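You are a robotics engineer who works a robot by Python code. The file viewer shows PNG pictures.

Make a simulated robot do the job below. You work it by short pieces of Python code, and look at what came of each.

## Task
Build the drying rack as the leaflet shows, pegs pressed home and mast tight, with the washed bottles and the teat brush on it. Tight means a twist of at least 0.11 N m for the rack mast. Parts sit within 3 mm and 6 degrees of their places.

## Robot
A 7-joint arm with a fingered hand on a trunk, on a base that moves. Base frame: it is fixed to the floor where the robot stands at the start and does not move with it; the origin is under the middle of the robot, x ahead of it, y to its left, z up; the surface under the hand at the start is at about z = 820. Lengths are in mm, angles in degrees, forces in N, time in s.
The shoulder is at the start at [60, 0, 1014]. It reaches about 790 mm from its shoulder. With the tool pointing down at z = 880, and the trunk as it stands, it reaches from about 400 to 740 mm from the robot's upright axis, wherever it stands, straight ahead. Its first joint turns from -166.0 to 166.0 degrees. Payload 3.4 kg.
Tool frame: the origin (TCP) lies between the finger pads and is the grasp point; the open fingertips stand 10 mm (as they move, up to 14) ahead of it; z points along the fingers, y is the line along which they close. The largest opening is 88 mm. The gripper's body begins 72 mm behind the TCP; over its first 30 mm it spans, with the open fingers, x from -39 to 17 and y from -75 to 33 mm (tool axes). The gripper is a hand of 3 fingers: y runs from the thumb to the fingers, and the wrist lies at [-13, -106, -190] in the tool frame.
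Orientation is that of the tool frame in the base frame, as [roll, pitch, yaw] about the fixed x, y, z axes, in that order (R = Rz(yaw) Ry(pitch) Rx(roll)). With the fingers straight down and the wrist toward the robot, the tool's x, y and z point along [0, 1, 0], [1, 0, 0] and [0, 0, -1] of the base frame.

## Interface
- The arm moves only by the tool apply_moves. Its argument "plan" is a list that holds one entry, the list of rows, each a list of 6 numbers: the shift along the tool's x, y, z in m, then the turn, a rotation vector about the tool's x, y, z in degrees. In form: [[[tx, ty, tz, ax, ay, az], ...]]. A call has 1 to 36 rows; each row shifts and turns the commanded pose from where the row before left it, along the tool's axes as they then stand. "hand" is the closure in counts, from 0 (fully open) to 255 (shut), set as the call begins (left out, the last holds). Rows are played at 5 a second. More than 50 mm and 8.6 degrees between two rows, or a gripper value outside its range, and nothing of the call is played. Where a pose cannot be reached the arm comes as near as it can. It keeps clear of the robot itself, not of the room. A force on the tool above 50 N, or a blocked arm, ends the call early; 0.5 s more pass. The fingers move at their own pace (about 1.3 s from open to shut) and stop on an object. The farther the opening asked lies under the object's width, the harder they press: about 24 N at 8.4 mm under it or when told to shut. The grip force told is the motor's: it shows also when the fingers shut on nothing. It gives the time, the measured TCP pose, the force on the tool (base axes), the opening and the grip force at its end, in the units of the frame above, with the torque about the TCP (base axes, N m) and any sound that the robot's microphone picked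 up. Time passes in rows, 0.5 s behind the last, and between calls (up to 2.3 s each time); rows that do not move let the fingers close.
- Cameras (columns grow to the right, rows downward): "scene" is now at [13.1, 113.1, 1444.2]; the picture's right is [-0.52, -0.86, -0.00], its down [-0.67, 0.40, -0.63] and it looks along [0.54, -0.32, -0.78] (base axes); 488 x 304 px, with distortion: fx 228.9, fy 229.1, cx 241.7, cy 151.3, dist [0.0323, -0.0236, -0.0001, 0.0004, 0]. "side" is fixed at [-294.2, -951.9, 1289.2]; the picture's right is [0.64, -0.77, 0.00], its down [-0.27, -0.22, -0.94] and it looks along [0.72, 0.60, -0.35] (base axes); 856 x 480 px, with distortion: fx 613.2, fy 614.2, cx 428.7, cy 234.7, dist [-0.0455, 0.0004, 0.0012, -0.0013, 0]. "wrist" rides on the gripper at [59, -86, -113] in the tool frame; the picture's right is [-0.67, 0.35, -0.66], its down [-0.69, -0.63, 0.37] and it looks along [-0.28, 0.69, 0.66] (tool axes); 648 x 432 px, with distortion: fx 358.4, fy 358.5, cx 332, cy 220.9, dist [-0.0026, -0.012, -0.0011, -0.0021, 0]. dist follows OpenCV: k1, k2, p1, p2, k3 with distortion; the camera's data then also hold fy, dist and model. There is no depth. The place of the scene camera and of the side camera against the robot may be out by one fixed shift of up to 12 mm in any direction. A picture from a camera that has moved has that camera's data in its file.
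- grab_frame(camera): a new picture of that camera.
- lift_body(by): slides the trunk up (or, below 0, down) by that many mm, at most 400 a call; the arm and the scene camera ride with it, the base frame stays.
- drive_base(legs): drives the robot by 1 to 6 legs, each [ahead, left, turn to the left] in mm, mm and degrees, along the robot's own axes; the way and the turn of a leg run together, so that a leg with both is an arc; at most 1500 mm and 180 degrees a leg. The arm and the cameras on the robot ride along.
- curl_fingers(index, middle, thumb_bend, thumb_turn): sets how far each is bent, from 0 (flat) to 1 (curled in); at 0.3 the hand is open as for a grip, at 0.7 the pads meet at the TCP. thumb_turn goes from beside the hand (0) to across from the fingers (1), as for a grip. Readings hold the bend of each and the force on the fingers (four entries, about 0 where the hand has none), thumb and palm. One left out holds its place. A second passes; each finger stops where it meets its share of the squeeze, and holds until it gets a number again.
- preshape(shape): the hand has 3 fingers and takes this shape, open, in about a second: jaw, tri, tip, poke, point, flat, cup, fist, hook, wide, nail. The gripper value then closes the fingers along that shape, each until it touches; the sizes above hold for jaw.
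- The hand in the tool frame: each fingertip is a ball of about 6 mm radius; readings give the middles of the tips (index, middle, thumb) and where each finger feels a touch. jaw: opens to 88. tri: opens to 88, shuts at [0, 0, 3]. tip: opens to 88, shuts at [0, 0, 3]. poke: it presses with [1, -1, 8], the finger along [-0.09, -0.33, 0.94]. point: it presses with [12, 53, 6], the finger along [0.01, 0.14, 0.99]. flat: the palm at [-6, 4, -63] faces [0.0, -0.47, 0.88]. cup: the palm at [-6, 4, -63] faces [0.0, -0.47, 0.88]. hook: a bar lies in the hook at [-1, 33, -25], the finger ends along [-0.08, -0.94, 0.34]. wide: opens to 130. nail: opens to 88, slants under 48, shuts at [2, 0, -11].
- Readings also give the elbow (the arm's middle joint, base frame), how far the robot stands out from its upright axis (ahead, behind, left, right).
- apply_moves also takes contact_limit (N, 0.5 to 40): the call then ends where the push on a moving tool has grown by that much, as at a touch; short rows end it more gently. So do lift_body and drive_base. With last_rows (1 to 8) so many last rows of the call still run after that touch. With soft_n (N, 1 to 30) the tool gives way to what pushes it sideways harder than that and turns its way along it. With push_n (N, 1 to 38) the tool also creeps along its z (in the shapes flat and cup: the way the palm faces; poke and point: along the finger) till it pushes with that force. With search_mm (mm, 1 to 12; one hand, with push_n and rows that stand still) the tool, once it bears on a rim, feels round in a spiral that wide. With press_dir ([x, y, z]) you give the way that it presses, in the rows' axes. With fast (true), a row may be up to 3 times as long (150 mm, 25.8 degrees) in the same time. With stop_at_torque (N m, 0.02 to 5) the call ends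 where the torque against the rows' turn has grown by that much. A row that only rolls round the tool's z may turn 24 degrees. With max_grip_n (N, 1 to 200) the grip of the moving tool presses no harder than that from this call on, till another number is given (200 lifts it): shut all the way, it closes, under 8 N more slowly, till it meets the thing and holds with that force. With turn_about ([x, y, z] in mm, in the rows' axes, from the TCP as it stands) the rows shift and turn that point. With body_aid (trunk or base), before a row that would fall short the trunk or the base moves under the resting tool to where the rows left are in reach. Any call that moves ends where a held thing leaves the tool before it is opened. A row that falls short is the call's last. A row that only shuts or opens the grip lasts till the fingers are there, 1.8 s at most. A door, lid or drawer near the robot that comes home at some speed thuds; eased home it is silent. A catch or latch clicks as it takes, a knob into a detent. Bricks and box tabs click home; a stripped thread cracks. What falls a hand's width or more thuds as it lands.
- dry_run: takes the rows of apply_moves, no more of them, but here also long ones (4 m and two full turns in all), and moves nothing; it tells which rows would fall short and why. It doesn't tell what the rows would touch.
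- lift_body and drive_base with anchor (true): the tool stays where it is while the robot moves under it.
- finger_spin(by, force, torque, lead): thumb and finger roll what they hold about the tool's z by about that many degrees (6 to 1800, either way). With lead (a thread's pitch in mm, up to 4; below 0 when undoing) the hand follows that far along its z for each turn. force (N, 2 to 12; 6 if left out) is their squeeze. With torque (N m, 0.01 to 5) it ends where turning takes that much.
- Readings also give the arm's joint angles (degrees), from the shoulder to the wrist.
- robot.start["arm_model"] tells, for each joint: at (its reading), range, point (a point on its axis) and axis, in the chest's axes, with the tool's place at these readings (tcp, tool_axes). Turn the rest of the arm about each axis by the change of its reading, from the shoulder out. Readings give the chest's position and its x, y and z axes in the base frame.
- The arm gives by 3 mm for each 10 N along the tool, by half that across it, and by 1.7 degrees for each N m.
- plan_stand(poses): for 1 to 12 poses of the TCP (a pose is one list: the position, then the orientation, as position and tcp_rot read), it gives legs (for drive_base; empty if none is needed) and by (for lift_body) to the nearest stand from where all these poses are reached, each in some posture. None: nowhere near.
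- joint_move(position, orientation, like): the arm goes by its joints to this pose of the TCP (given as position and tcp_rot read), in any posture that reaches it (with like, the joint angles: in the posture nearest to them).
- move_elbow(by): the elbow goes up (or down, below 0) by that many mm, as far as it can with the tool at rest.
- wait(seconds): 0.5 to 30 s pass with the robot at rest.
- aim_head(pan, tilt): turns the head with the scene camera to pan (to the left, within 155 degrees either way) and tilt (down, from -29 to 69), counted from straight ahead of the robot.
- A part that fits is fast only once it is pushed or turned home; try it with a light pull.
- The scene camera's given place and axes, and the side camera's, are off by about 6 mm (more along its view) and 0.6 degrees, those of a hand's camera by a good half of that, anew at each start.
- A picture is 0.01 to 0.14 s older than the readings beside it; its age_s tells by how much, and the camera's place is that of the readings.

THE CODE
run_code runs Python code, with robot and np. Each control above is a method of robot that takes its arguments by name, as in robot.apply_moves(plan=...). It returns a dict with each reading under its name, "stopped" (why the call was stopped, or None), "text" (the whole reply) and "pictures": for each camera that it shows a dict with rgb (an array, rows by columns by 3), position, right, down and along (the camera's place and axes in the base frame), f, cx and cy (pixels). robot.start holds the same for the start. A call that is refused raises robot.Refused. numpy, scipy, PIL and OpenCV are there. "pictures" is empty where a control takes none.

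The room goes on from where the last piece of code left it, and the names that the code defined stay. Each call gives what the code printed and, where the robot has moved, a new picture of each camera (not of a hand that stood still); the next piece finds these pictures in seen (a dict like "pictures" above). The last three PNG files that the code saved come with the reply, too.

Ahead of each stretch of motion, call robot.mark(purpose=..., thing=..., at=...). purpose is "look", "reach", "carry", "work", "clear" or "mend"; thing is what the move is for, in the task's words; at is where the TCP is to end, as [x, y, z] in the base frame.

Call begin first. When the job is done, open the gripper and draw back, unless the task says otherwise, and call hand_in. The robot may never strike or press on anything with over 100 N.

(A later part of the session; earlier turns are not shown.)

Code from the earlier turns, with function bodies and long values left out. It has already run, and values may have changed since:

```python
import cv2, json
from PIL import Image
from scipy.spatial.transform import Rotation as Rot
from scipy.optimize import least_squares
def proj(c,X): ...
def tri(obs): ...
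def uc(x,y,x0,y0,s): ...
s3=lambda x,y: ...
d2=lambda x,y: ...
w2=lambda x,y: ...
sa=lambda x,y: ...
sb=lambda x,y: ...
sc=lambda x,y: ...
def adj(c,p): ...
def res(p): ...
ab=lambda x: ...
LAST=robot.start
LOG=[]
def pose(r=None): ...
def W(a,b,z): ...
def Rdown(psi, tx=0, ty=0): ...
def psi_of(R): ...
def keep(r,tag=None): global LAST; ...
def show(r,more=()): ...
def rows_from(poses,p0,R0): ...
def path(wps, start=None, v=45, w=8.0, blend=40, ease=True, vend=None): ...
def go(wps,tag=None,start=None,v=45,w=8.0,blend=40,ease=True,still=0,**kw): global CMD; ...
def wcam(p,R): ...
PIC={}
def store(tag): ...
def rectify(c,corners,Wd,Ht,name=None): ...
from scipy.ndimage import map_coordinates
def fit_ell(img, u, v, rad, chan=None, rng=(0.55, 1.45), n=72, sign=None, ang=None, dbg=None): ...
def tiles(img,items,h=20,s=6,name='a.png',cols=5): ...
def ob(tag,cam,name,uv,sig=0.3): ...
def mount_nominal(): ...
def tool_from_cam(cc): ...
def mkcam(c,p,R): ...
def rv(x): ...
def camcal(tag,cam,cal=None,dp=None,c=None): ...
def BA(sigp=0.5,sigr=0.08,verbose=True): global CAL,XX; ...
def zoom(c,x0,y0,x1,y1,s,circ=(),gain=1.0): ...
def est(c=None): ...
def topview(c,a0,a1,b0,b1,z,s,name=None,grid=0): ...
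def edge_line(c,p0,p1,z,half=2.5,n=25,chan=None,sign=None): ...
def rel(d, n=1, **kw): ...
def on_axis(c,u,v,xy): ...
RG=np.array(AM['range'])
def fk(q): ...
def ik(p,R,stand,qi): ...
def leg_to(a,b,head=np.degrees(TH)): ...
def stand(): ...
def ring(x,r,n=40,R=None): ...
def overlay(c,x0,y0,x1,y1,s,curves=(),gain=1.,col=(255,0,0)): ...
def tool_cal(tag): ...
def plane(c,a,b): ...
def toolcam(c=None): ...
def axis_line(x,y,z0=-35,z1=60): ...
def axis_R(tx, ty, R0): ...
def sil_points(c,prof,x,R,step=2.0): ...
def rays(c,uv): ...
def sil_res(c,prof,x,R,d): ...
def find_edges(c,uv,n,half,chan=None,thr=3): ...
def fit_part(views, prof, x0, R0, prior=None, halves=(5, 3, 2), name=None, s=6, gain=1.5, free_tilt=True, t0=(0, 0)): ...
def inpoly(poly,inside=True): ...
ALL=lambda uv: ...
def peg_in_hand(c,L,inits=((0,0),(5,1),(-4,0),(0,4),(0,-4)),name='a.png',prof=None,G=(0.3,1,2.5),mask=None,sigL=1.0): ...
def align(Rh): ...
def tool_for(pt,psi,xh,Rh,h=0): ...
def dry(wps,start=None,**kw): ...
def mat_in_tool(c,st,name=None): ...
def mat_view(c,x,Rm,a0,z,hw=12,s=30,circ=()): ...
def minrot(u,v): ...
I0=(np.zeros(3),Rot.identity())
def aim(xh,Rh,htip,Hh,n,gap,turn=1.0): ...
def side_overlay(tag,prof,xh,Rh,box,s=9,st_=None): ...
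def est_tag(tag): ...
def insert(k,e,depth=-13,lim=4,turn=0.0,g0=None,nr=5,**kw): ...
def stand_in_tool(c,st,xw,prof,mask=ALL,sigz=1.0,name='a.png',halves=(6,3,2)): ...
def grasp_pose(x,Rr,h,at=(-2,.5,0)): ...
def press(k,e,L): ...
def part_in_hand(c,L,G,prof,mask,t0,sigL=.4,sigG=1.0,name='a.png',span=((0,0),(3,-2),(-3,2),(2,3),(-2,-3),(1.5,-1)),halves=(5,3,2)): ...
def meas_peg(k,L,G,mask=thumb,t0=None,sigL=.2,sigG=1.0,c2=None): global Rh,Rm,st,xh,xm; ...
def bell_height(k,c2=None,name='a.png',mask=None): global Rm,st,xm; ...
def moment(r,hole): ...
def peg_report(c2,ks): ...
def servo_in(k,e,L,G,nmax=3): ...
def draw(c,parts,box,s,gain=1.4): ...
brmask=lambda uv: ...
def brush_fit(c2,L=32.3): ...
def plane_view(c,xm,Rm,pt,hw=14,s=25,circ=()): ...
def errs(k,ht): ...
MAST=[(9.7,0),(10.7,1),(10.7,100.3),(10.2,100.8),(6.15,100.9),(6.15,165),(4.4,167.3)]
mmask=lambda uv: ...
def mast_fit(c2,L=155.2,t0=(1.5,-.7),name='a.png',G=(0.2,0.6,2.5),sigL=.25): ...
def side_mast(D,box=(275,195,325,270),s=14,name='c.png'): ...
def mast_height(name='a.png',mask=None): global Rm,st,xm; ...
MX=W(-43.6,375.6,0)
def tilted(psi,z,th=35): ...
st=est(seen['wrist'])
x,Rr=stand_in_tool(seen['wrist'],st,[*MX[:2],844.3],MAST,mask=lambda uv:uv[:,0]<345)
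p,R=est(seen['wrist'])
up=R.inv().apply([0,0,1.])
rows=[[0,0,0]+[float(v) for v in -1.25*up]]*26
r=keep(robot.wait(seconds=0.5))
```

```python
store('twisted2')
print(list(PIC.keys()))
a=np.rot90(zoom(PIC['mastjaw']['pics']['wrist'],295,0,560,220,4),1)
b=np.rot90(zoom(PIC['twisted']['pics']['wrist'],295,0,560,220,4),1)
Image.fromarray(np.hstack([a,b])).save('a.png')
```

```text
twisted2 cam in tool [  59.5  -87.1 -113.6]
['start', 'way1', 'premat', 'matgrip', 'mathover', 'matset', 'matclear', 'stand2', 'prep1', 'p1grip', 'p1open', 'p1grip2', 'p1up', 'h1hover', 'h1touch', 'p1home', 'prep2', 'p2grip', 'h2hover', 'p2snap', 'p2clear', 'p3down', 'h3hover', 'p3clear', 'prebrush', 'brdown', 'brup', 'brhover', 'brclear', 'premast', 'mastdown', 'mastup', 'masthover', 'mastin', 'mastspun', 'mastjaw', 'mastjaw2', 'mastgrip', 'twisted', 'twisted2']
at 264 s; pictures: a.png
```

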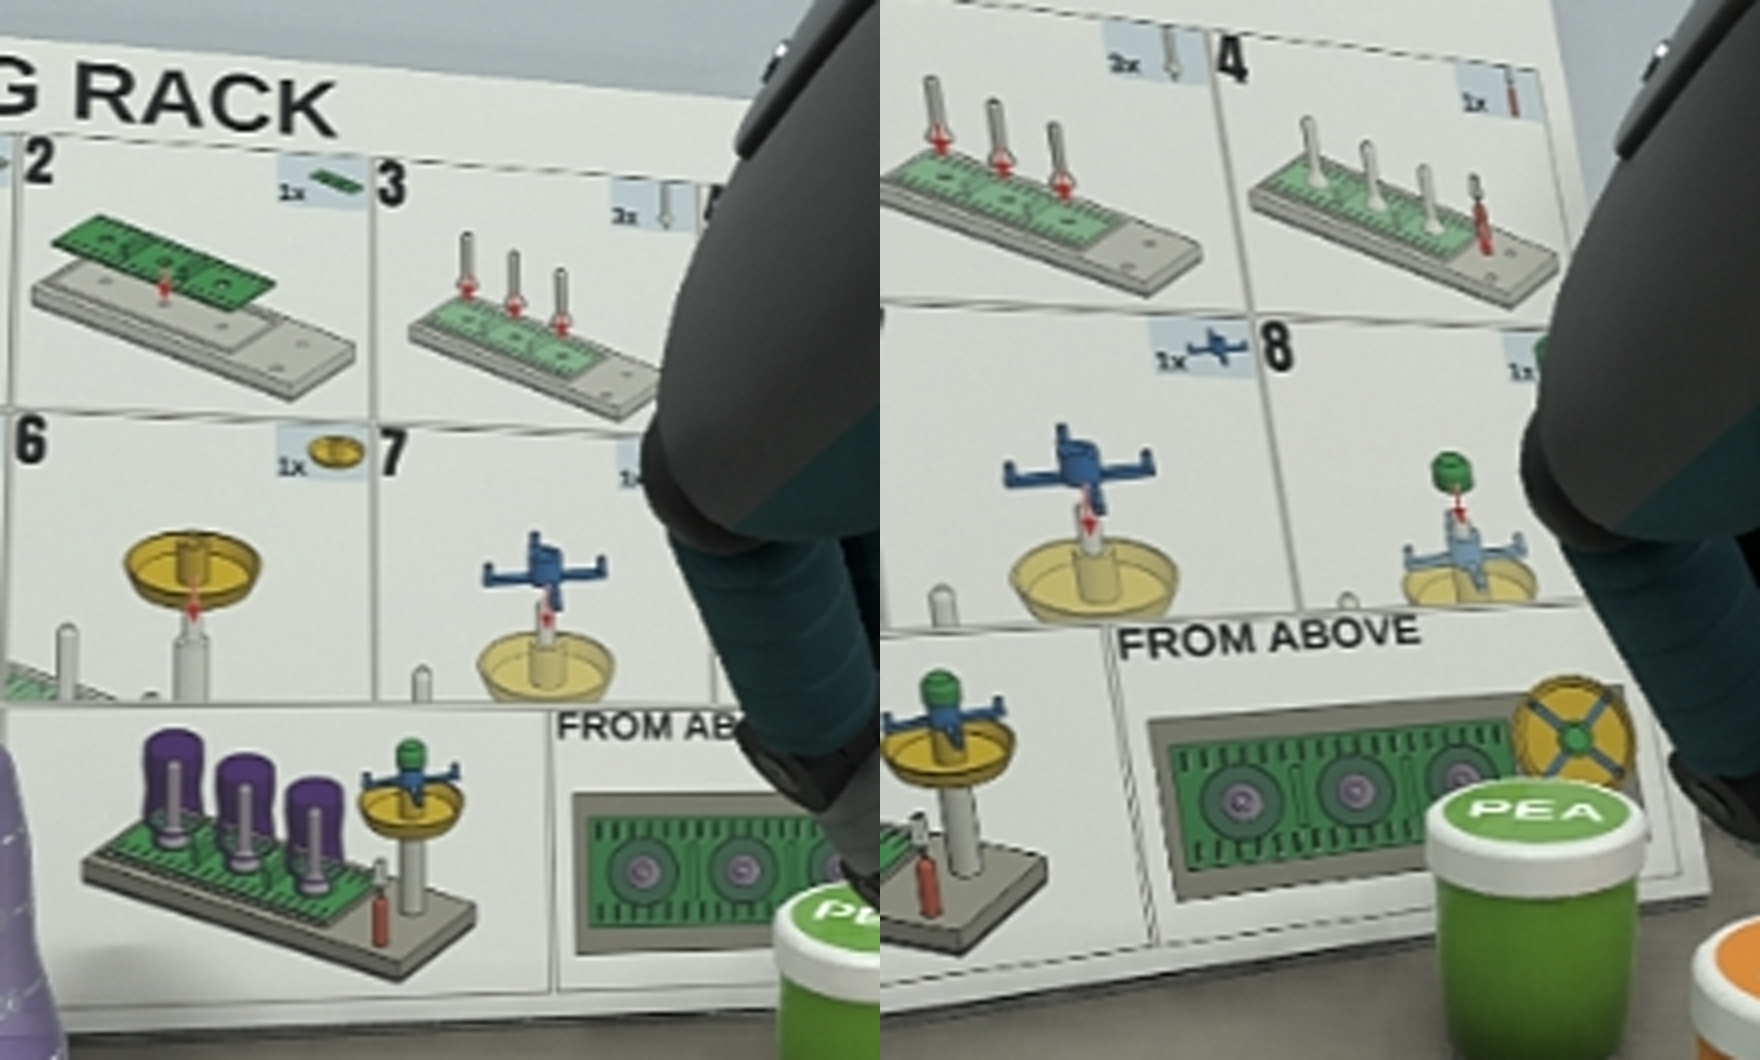

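```python
def views_of(x,rad,cams=('wrist',),margin=0):
    out=[]
    for tag in PIC:
        for cam in cams:
            if cam not in PIC[tag]['pics']: continue
            c=camcal(tag,cam); d=(x-c['position'])@c['along']
            if d<60: continue
            v=(x-c['position']); 
            if d/np.linalg.norm(v)<.62: continue
            uv=proj(c,x)[0]; h,w=c['rgb'].shape[:2]
            if margin<uv[0]<w-margin and margin<uv[1]<h-margin: out.append((tag,cam,c,uv,rad*c['f']/d,d))
    return out
def sheet(vs,name,size=300,cols=5,gain=1.3):
    T=[]
    for tag,cam,c,uv,rp,d in vs:
        rp=int(rp); im=np.pad(c['rgb'],((rp,rp),(rp,rp),(0,0)))[int(uv[1]):int(uv[1])+2*rp,int(uv[0]):int(uv[0])+2*rp]
        im=cv2.resize(np.clip(im*gain,0,255).astype(np.uint8),(size,size),interpolation=cv2.INTER_CUBIC); cv2.putText(im,f'{tag} {cam[:2]} {d:.0f}',(3,16),0,.55,(255,0,0),2); T.append(im)
    while len(T)%cols: T.append(T[0]*0)
    Image.fromarray(np.vstack([np.hstack(T[i:i+cols]) for i in range(0,len(T),cols)])).save(name)
vs=views_of(W(67.5,334,835),60); print([(v[0],int(v[5])) for v in vs]); sheet(vs,'a.png')
Image.fromarray(zoom(seen['side'],265,255,340,312,14,gain=1.3)).save('b.png')
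```

```text
[('start', 334), ('stand2', 303), ('mastspun', 315)]
at 264 s; pictures: a.png, b.png
```

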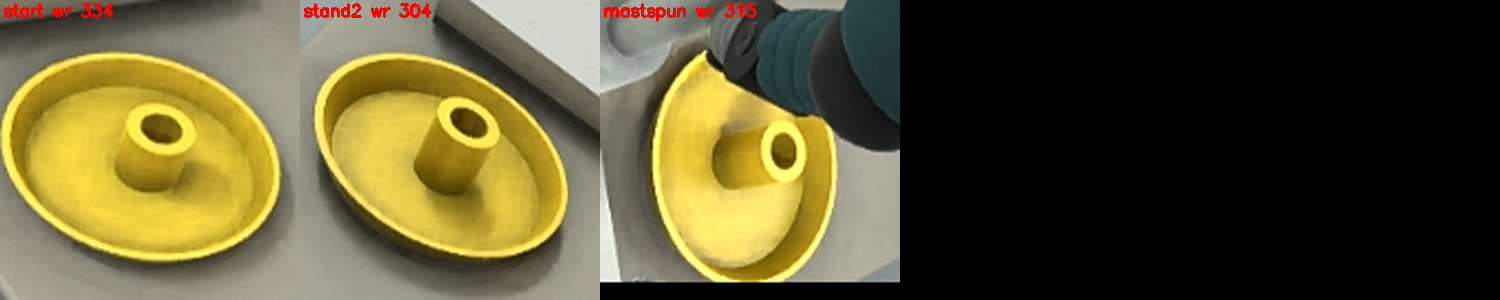

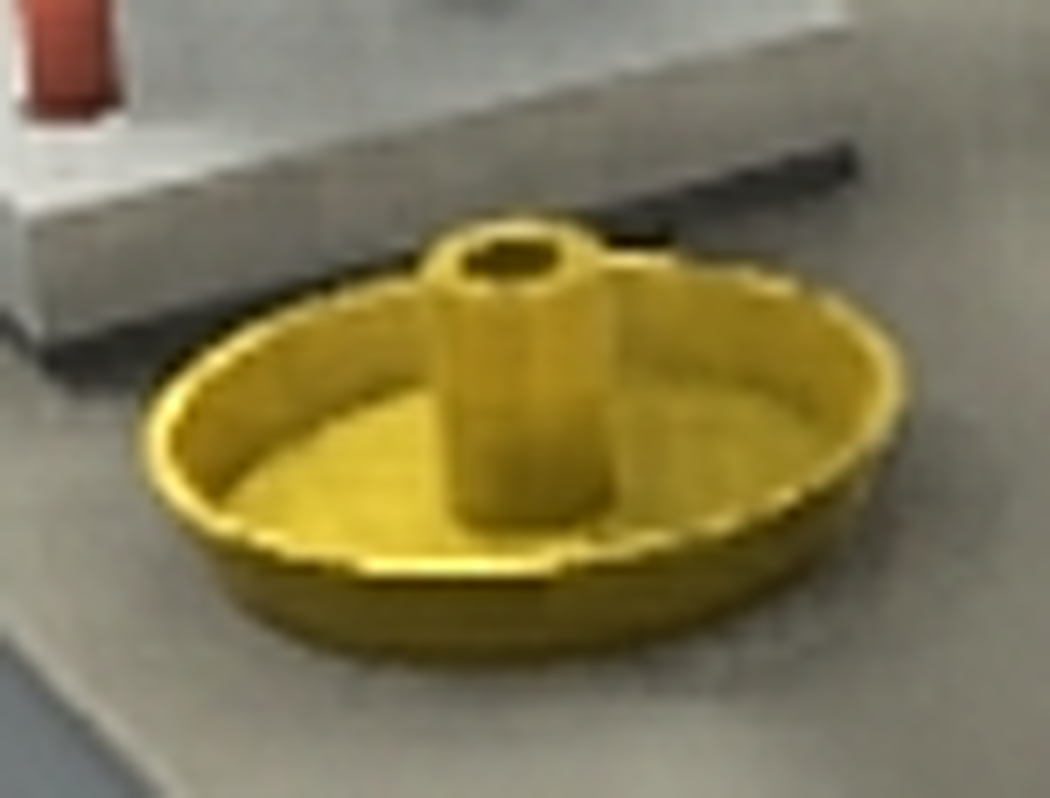

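```python
cams={t:camcal(t,'wrist') for t in('start','stand2','mastspun')}; cams['side']=camcal('twisted2','side')
# hub top centre by ellipse fit
obs=[]
for t,(dx,dy) in {'start':(161,128),'stand2':(168,121),'mastspun':(183,150)}.items():
    v=[v for v in vs if v[0]==t][0]; rp=int(v[4]); u0=int(v[3][0])-rp+dx*2*rp/300-.5; v0=int(v[3][1])-rp+dy*2*rp/300-.5
    cen,el,E=fit_ell(cams[t]['rgb'],u0,v0,8,rng=(.4,1.4),sign=1); print(t,cen,el); obs.append((cams[t],*cen))
obs.append((cams['side'],265+511/14-.5,255+257/14-.5))
X,res=tri(obs); print(ab(X),res)
T=[]
for t,c in cams.items():
    uv=proj(c,X-[0,0,20])[0]; rp=int(60*c['f']/((X-c['position'])@c['along'])); x0,y0=int(uv[0])-rp,int(uv[1])-rp
    im=overlay(c,x0,y0,x0+2*rp,y0+2*rp,int(700/(2*rp)),[ring(X,10.5),ring(X,6.5),ring([X[0],X[1],838],46),ring([X[0],X[1],823],39)],gain=1.2); T.append(np.pad(im,((0,700-im.shape[0]),(0,700-im.shape[1]),(0,0))))
Image.fromarray(np.vstack([np.hstack(T[:2]),np.hstack(T[2:])])).save('a.png')
```

```text
start [ 79.4 150.6] ((79.44621276855469, 150.5730438232422), (12.483869552612305, 18.41910171508789), 106.60148620605469)
stand2 [151.4  81.8] ((151.36927795410156, 81.79914855957031), (11.89599323272705, 19.437036514282227), 122.76943969726562)
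mastspun [318.9 372. ] ((318.85223388671875, 372.0130615234375), (11.908653259277344, 17.012056350708008), 174.4710693359375)
[ 67.8 333.2 854.6] [0.3, 1.0, 1.4, 0.3]
at 264 s; pictures: a.png
```

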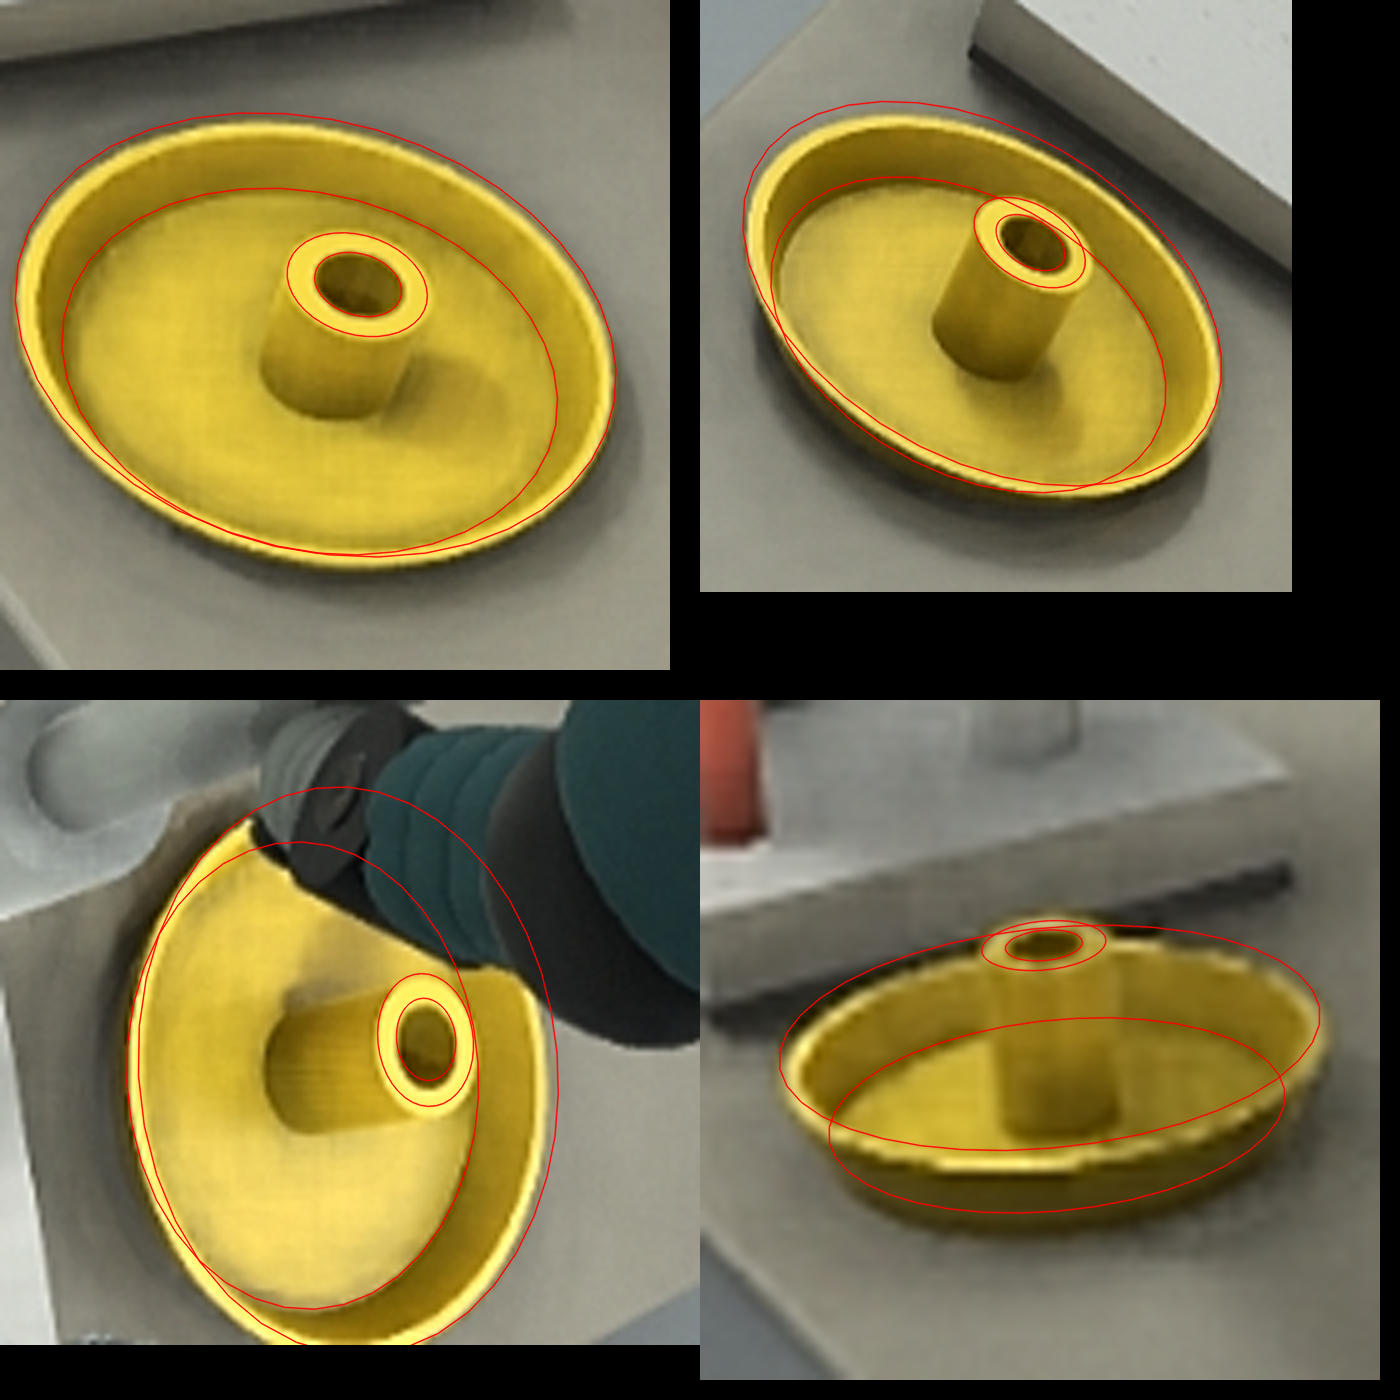

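```python
def ring_pts(x,R,r,h,t): return x+R.apply(np.c_[r*np.cos(t),r*np.sin(t),h+0*t])
def edges_idx(c,uv,n,half,chan=None,thr=3,sign=0):
    I=c['rgb'].astype(float); s=np.arange(-half,half+.01,.1); U=uv[:,0:1]+n[:,0:1]*s; V=uv[:,1:2]+n[:,1:2]*s
    chs=[I[...,k] for k in range(3)] if chan is None else [I@np.array(chan,float)]
    G=[np.gradient(map_coordinates(cv2.GaussianBlur(ch,(0,0),.6),[V,U],order=3,mode='nearest'),axis=1)*10 for ch in chs]
    g=np.sqrt(sum(q**2 for q in G)) if not sign else sign*sum(G)/np.sqrt(len(G))
    j=g.argmax(1); i=np.arange(len(uv)); ok=(j>0)&(j<len(s)-1)&(g[i,j]>thr)&(U[i,j]>1)&(V[i,j]>1)&(U[i,j]<I.shape[1]-2)&(V[i,j]<I.shape[0]-2)
    return np.c_[U[i,j],V[i,j]],ok
def fit_rings(views,rings,x0,R0,prior=None,halves=(4,2,1.5),free=False,name=None,shift=False):
    # rings: dicts r,h,sign(outward gradient),chan, side ('far','near',None): which half faces away from/toward the camera
    nr=len(rings); v=np.r_[x0,0,0,np.zeros(2*nr),np.zeros(2*len(views))].astype(float)
    def geo(v,k): return rings[k]['r']+v[5+2*k],rings[k]['h']+v[6+2*k]
    for hf in halves:
        D=[]; R=axis_R(v[3],v[4],R0)
        for iv,(c,mask) in enumerate(views):
            sh=v[5+2*nr+2*iv:7+2*nr+2*iv]
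            for k,g in enumerate(rings):
                r,h=geo(v,k); t=np.linspace(0,2*np.pi,int(40+r*4),endpoint=False)
                uv=proj(c,ring_pts(v[:3],R,r,h,t))+sh; tg=np.roll(uv,-1,0)-np.roll(uv,1,0); n=np.c_[tg[:,1],-tg[:,0]]; n/=np.linalg.norm(n,axis=1)[:,None]
                n*=np.sign(((uv-uv.mean(0))*n).sum(1))[:,None]
                cd=R.inv().apply(c['position']-v[:3]); ca=(np.cos(t)*cd[0]+np.sin(t)*cd[1])/np.hypot(cd[0],cd[1]); lo,hi=g.get('ca',(-1,1))
                e,ok=edges_idx(c,uv,n,hf,g.get('chan'),g.get('thr',4),g.get('sign',0)); ok&=mask(uv)&(ca>=lo)&(ca<=hi)
                if ok.sum(): D.append((iv,k,t[ok],e[ok],n[ok]))
        def f(v):
            R=axis_R(v[3],v[4],R0); out=[((proj(views[iv][0],ring_pts(v[:3],R,*geo(v,k),t))+v[5+2*nr+2*iv:7+2*nr+2*iv]-e)*n).sum(1)/.3 for iv,k,t,e,n in D]
            out.append(v[5:5+2*nr]/(2. if free else .001)); out.append(v[5+2*nr:]/(.3 if shift else .001))
            if prior: out.append(np.atleast_1d(prior(v[:3],R))*3)
            return np.concatenate(out)
        so=least_squares(f,v,loss='soft_l1'); v=so.x
    R=axis_R(v[3],v[4],R0)
    if name:
        T=[]
        for iv,(c,_) in enumerate(views):
            sh=v[5+2*nr+2*iv:7+2*nr+2*iv]; cur=[proj(c,ring_pts(v[:3],R,*geo(v,k),np.linspace(0,6.284,200)))+sh for k in range(nr)]; al=np.vstack(cur)
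            lo=np.maximum(al.min(0)-12,0).astype(int); hi=np.minimum(al.max(0)+12,c['rgb'].shape[1::-1]).astype(int); s=max(2,min(10,int((900 if len(views)==1 else 600)/max(hi-lo))))
            im=zoom(c,*lo,*hi,s,gain=1.2)
            for q in al: cv2.circle(im,tuple(((q-lo+.5)*s).astype(int).tolist()),0,(255,0,0),-1)
            for jv,k,t,e,n in D:
                if jv==iv:
                    for q in e: cv2.circle(im,tuple(((q-lo+.5)*s).astype(int).tolist()),1,(0,0,255),-1)
            T.append(im)
        H=max(t.shape[0] for t in T); Image.fromarray(np.hstack([np.pad(t,((0,H-t.shape[0]),(0,0),(0,0))) for t in T])).save(name)
    N=sum(len(d[2]) for d in D)
    print('rings origin',np.round(v[:3],2).tolist(),'up',np.round(R.as_matrix()[:,2]*57.3,1).tolist(),'rms %.2f'%(np.sqrt(np.median(so.fun[:N]**2))*.3),N)
    if free: print([tuple(np.round(geo(v,k),2).tolist()) for k in range(nr)])
    return v[:3],R
YC=(.5,.5,-1)
DR=[dict(r=46,h=14.5,sign=-1,chan=YC,thr=8,ca=(-1,.2)),dict(r=43.3,h=14.5,sign=1,thr=6,ca=(-1,-.1)),dict(r=10.7,h=34.5,sign=-1,thr=6),dict(r=6.6,h=34.5,sign=1),dict(r=10.7,h=3,sign=1,ca=(.3,1),thr=3),dict(r=38.5,h=3,sign=-1,ca=(-1,-.5),thr=2)]
I3=Rot.identity()
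x,R=fit_rings([(cams['start'],ALL),(cams['stand2'],ALL),(cams['mastspun'],lambda uv:uv[:,1]>362)],DR,W(67.8,333.4,820),I3,prior=lambda x,R:np.r_[(x[2]-820)/.05,R.as_matrix()[:2,2]*57.3/.05],free=True,shift=True,name='a.png',halves=(2.5,1.5,1.2))
print(ab(x)); DX=x.copy()
p,R=pose()
wps=[(p+[0,0,105],R),(W(40,343,1030),Rdown(20,0,-10)),(DX+[0,0,85],Rdown(20))]
dry(wps,(p,R))
q=np.array(LAST['joint angles'])
for pp,RR in wps+[(DX+[0,0,26],Rdown(20)),(DX+[0,0,220],Rdown(20)),(np.r_[MX[:2],1050],Rdown(20)),(np.r_[MX[:2],970],Rdown(20))]:
    q,e=ik(pp,RR,(343,44,1065),q); print(np.round(q),round(e,1))
```

```text
rings origin [301.49, -156.95, 820.0] up [-0.1, -0.0, 57.3] rms 0.10 1225
[(45.65, 14.75), (43.23, 14.4), (10.98, 34.25), (6.64, 34.23), (10.94, 1.56), (37.99, 1.81)]
[ 67.4 333.1 820. ]
9 every row is in reach

[-73.  34.  -1.  73. -47.  84.  60.] 0.0
[-66.  -3.  -1. 119. -43.  50.  67.] 0.0
[-60.   4.  -1. 140. -75.  24. 107.] 0.0
[ -59.   16.    0.  140. -104.   23.  139.] 0.0
[-64. -15.  -3. 129. -37.  42.  63.] 0.0
[-63.  10.  -0. 101. -34.  46.  62.] 0.0
[-63.  16.  -1. 108. -45.  35.  75.] 0.0
at 264 s; pictures: scene, wrist, side, a.png
```

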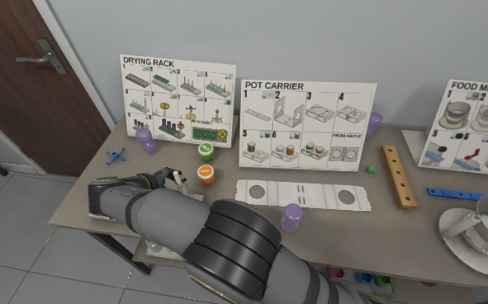

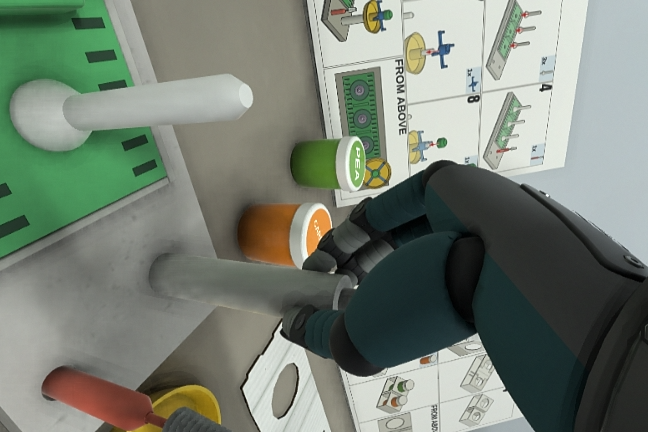

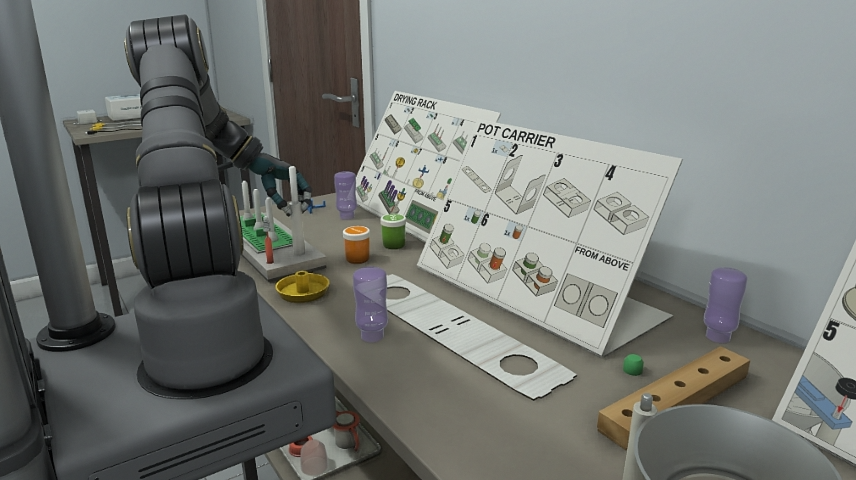

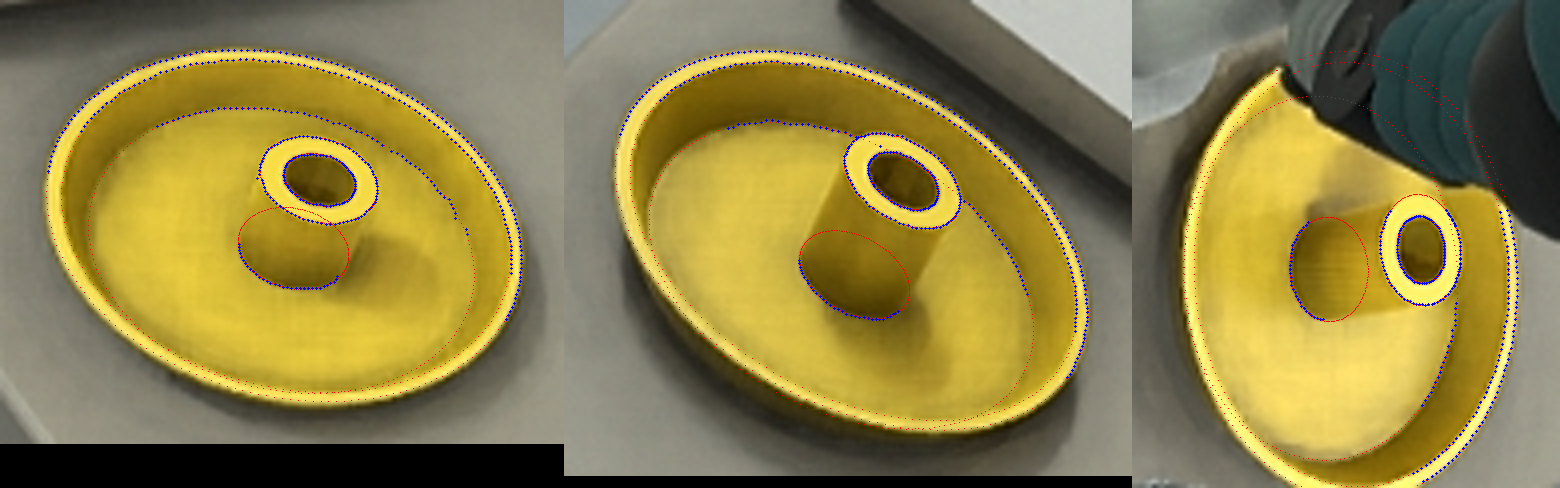

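```python
print(RG)
for g,(r_,h_) in zip(DR,[(45.62,14.6),(43.3,14.5),(10.95,34.25),(6.64,34.25),(10.95,1.7),(38,1.7)]): g['r']=r_; g['h']=h_
for psi in(10,0):
    q=np.array(LAST['joint angles'])
    wps=[(p+[0,0,105],R),(W(40,343,1030),Rdown(psi,0,-10)),(DX+[0,0,75],Rdown(psi))]
    for pp,RR in wps+[(DX+[0,0,26],Rdown(psi)),(DX+[0,0,220],Rdown(psi)),(np.r_[MX[:2],1050],Rdown(psi)),(np.r_[MX[:2],970],Rdown(psi))]:
        q,e=ik(pp,RR,(343,44,1065),q); print(psi,np.round(q),round(e,1))
    dry(wps+[(DX+[0,0,26],Rdown(psi))],(p,R))
```

```text
[[-164.  164.]
 [ -84.  118.]
 [-147.  147.]
 [   2.  147.]
 [-164.  164.]
 [-115.  115.]
 [-172.  172.]]
10 [-73.  34.  -1.  73. -47.  84.  60.] 0.0
10 [-67.   1.  -1. 115. -44.  57.  76.] 0.0
10 [-63.   8.  -1. 137. -71.  30. 115.] 0.0
10 [-63.  18.  -0. 137. -89.  29. 135.] 0.0
10 [-65. -12.  -2. 127. -40.  49.  76.] 0.0
10 [-65.  12.  -0.  97. -38.  53.  73.] 0.0
10 [-65.  18.  -0. 105. -46.  43.  85.] 0.0
11 every row is in reach

0 [-73.  34.  -1.  73. -47.  84.  60.] 0.0
0 [-68.   4.  -0. 111. -42.  65.  83.] 0.0
0 [-66.  10.  -1. 134. -64.  37. 118.] 0.0
0 [-65.  20.  -0. 134. -77.  34. 134.] 0.0
0 [-66.  -9.  -1. 124. -42.  56.  86.] 0.0
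0 [-66.  16.   0.  93. -39.  61.  83.] 0.0
0 [-66.  21.  -0. 101. -45.  51.  93.] 0.0
11 every row is in reach
at 264 s; pictures: scene, wrist, side
```

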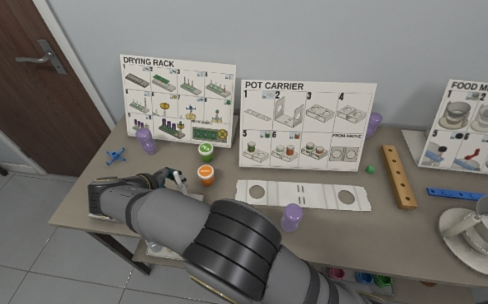

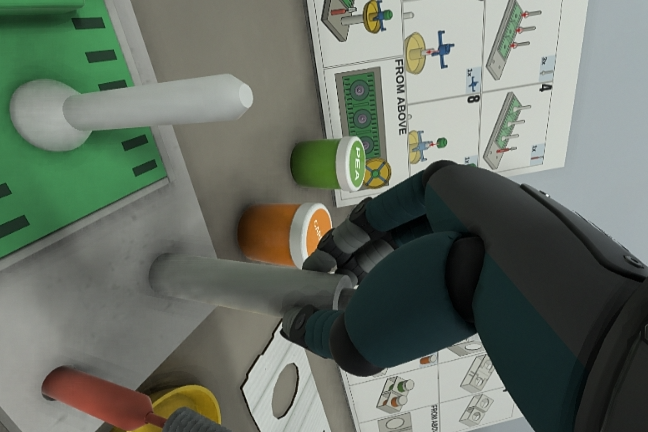

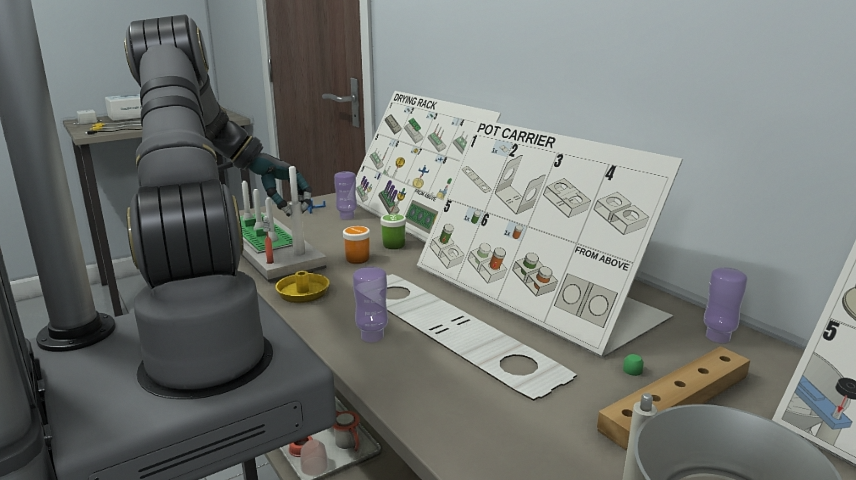

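```python
p,R=est()
robot.mark(purpose='clear',thing='rack mast',at=[float(v) for v in p+[0,0,100]])
r=keep(robot.apply_moves(plan=[[[0.]*6]*2],hand=125),'mastopen'); show(r,('finger forces',))
p,R=est()
robot.mark(purpose='reach',thing='dish',at=[float(v) for v in DX+[0,0,65]])
wps=[(p+[0,0,108],R),(W(50,338,1030),Rdown(6,0,-8)),(DX+[0,0,130],Rdown(5)),(DX+[0,0,65],Rdown(5))]
r=go(wps,'predish',start=(p,R),v=36,w=7,blend=35)
```

```text
t 265.1 stop: None | ab [-45.1 371.6 935.2] psi 10.6 z-axis [30.7  5.9] F [-0.1 -0.7  0.4] T [0.0, 0.0, 0.01] w 45.0 gf 0.0
   finger forces [0.0, 0.0, 0.1, 0.1, 0.1, 0.0]
t 268.7 stop: None | ab [ 66.2 335.6 884.5] psi 4.9 z-axis [-0.2  0.1] F [-0.1 -0.1  0.6] T [-0.01, 0.04, -0.01] w 44.8 gf 0.0
at 269 s; pictures: scene, wrist, side
```

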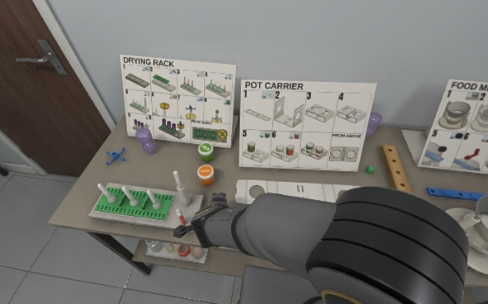

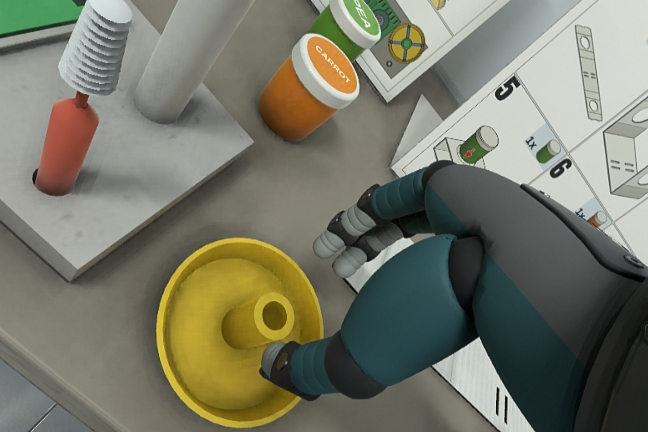

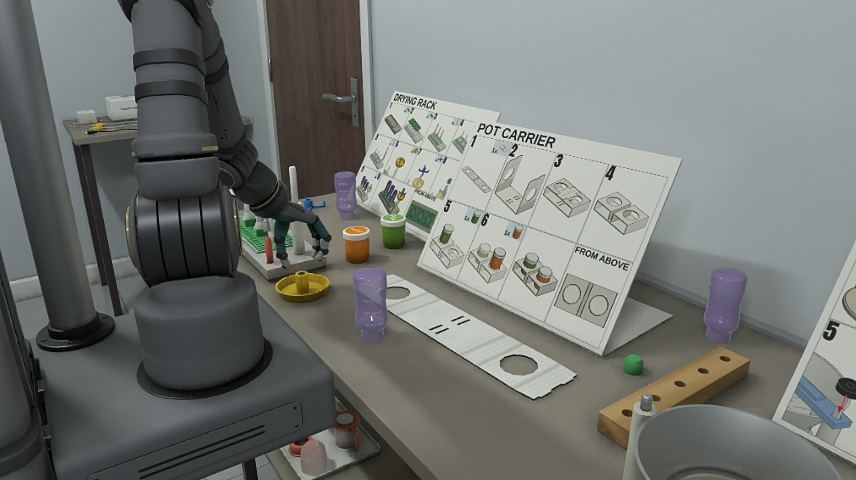

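```python
store('predish')
st=est(seen['wrist']); p,R=st; tc=toolcam(seen['wrist'])
x0=R.inv().apply(DX-p); R0=R.inv(); up=R0.apply([0,0,1.])
def colmask(c,fn,er=2):
    m=fn(c['rgb'].astype(float)).astype(np.uint8); m=cv2.dilate(m,np.ones((2*er+1,2*er+1),np.uint8))
    return lambda uv:m[np.clip(np.round(uv[:,1]).astype(int),0,m.shape[0]-1),np.clip(np.round(uv[:,0]).astype(int),0,m.shape[1]-1)]==0
mk=lambda uv:~((uv[:,0]>255)&(uv[:,1]>332)&(uv[:,1]<405))
x,Rr=fit_rings([(tc,mk)],DR,x0,R0,prior=lambda x,Rr:np.r_[((x-x0)@up)/2,(Rr.as_matrix()[:,2]-up)*57.3/.5],halves=(6,3,1.5),name='a.png')
print(x0,x,ab(p+R.apply(x)))
Image.fromarray(zoom(seen['wrist'],10,0,260,220,4,gain=1.2)).save('b.png')
```

```text
predish cam in tool [  59.4  -86.8 -112.4]
rings origin [-1.41, -2.98, 63.79] up [0.1, 0.1, -57.3] rms 0.10 358
[-1.3 -2.7 64.2] [-1.4 -3.  63.8] [ 67.6 332.9 820.4]
at 269 s; pictures: a.png, b.png
```

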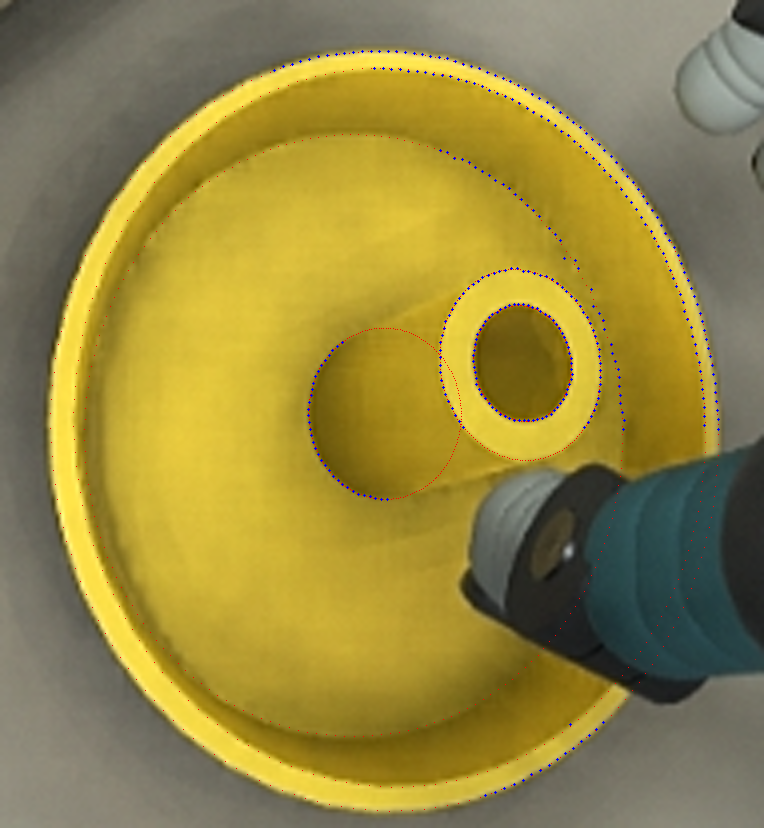

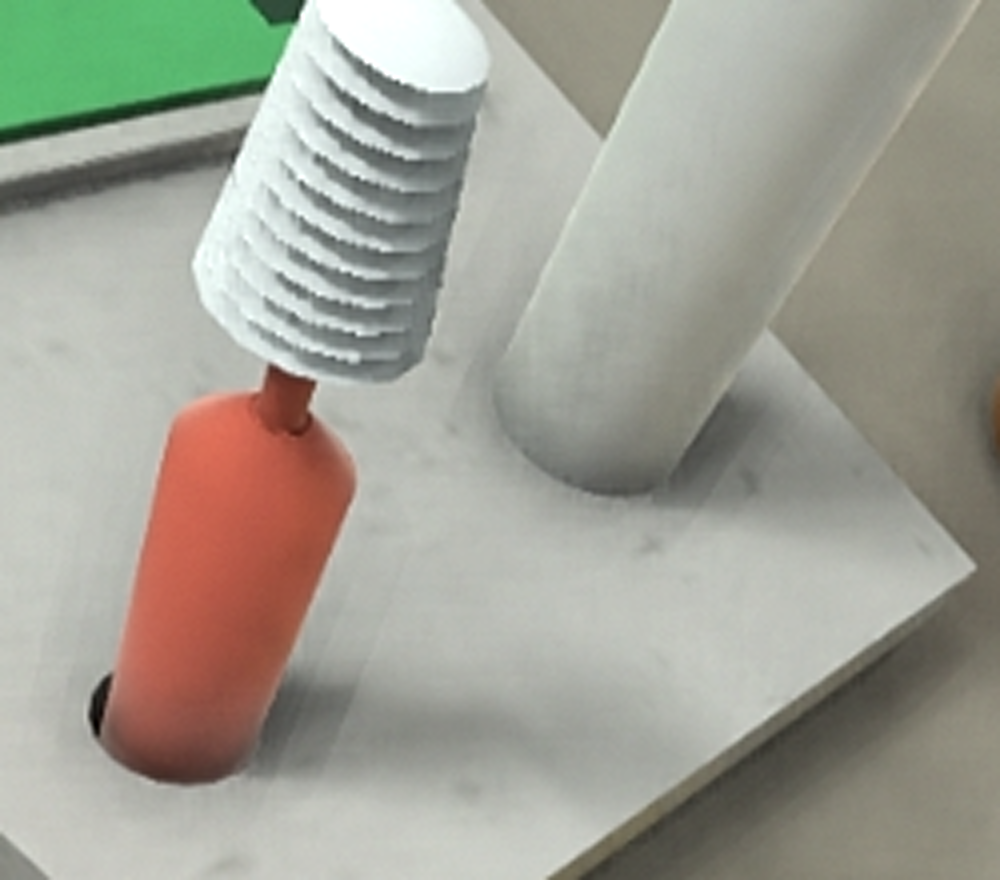

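```python
tgt,Rn=grasp_pose(x,Rr,25,at=(-1.2,0.7,2.5))
robot.mark(purpose='reach',thing='dish',at=[float(v) for v in p+R.apply(tgt)])
r=go([(tgt*[1,1,.5],Rn),(tgt,Rn)],'dishdown',start=I0,v=12,blend=8,contact_limit=4)
c2=robot.grab_frame(camera='wrist')['pictures']['wrist']; st=est(c2); p,R=st; tc=toolcam(c2)
x0=R.inv().apply(DX-p); R0=R.inv(); up=R0.apply([0,0,1.])
mk=lambda uv:~((uv[:,0]>255)&(uv[:,1]>332)&(uv[:,1]<405))&~((uv[:,0]>308)&(uv[:,1]<332))
x,Rr=fit_rings([(tc,mk)],DR,x0,R0,prior=lambda x,Rr:np.r_[((x-x0)@up)/2,(Rr.as_matrix()[:,2]-up)*57.3/.5],halves=(6,3,1.5),name='a.png')
if r['stopped'] is None and np.hypot(x[0]+1.2,x[1]-.7)<2.2 and abs(x[2]-27.5)<4:
    r=keep(robot.apply_moves(plan=[[[0.]*6]*5],hand=255,max_grip_n=8),'dishgrip'); show(r,('finger forces','fingertips'))
```

```text
t 270.6 stop: None | ab [ 66.6 329.3 849.7] psi 5.0 z-axis [ 0.  -0.3] F [-1.3  0.4  1.7] T [0.0, 0.01, 0.01] w 44.8 gf 0.0
rings origin [-1.29, 1.81, 28.57] up [-0.2, -0.4, -57.3] rms 0.10 104
t 273.2 stop: None | ab [ 66.7 329.2 849.6] psi 5.0 z-axis [ 0.  -0.3] F [-0.2 -0.5  0.1] T [0.03, -0.01, 0.04] w 14.2 gf 6.9
   finger forces [5.6, 1.3, 0.0, 0.0, 6.7, 0.1]
   fingertips [[5.2, 12.4, 4.1], [-10.4, 11.7, 3.0], [-0.8, -17.1, 3.2]]
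   > touch: [[3.3, 7.5, 4.2], [-5.8, 7.9, 3.9], [-0.6, -12.1, 3.1]]
at 273 s; pictures: scene, wrist, side, a.png
```

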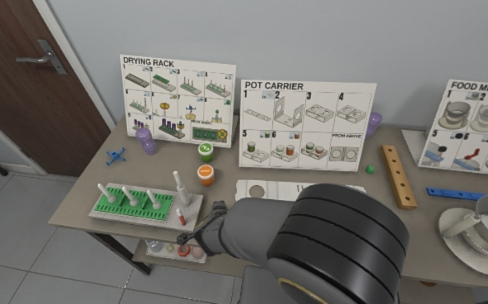

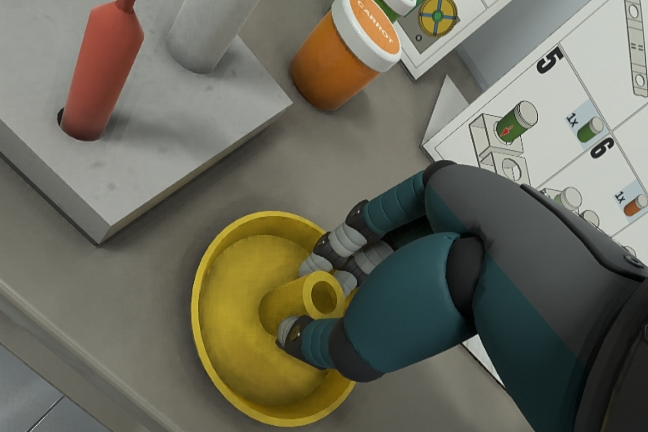

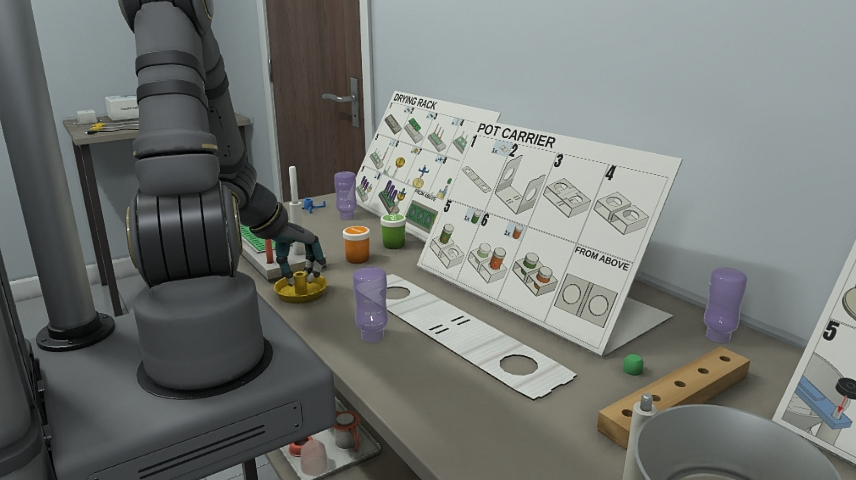

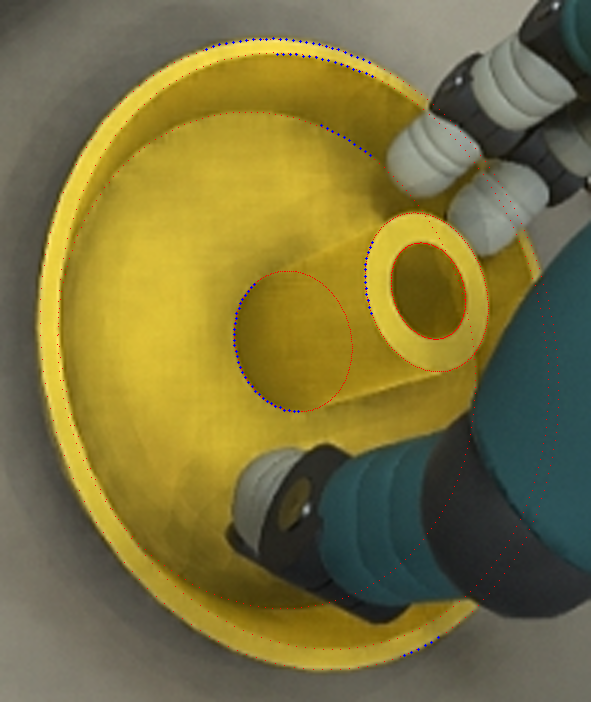

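```python
store('dishgrip')
DR[0]['ca']=(-1,1); DR[1]['ca']=(-1,1); DR[1]['thr']=4
def polymask(polys):
    m=np.zeros((432,648),np.uint8)
    for q in polys: cv2.fillPoly(m,[np.array(q,np.int32)],1)
    return lambda uv:m[np.clip(np.round(uv[:,1]).astype(int),0,431),np.clip(np.round(uv[:,0]).astype(int),0,647)]==0
mkd=polymask([[(272,325),(285,312),(340,314),(348,295),(335,268),(318,268),(296,280),(294,262),(316,232),(440,150),(648,150),(648,432),(352,385),(300,372),(272,348)]])
def dish_in_hand(c,x0,R0,name='a.png',halves=(5,2.5,1.5)):
    return fit_rings([(toolcam(c),mkd)],DR,x0,R0,halves=halves,name=name)
xh,Rh=dish_in_hand(seen['wrist'],np.array([-1.2,-1.5,28.6]),Rr)
st=est(seen['wrist']); p,R=st
pt,Rt=tool_for([MX[0],MX[1],1012+15],5,xh,Rh,0); print(ab(pt),ab(Rt.as_matrix()[:,2])*57.3)
wps=[(np.r_[p[:2],pt[2]+12],Rt),(pt+[0,0,10],Rt),(pt,Rt)]
dry(wps,st)
```

```text
dishgrip cam in tool [  58.7  -85.2 -111.4]
rings origin [-1.48, -1.97, 28.37] up [-0.2, -0.4, -57.3] rms 0.21 447
[ -45.4  377.6 1055.3] [  0.3  -0.4 -57.3]
9 every row is in reach
at 273 s; pictures: scene, wrist, side, a.png
```

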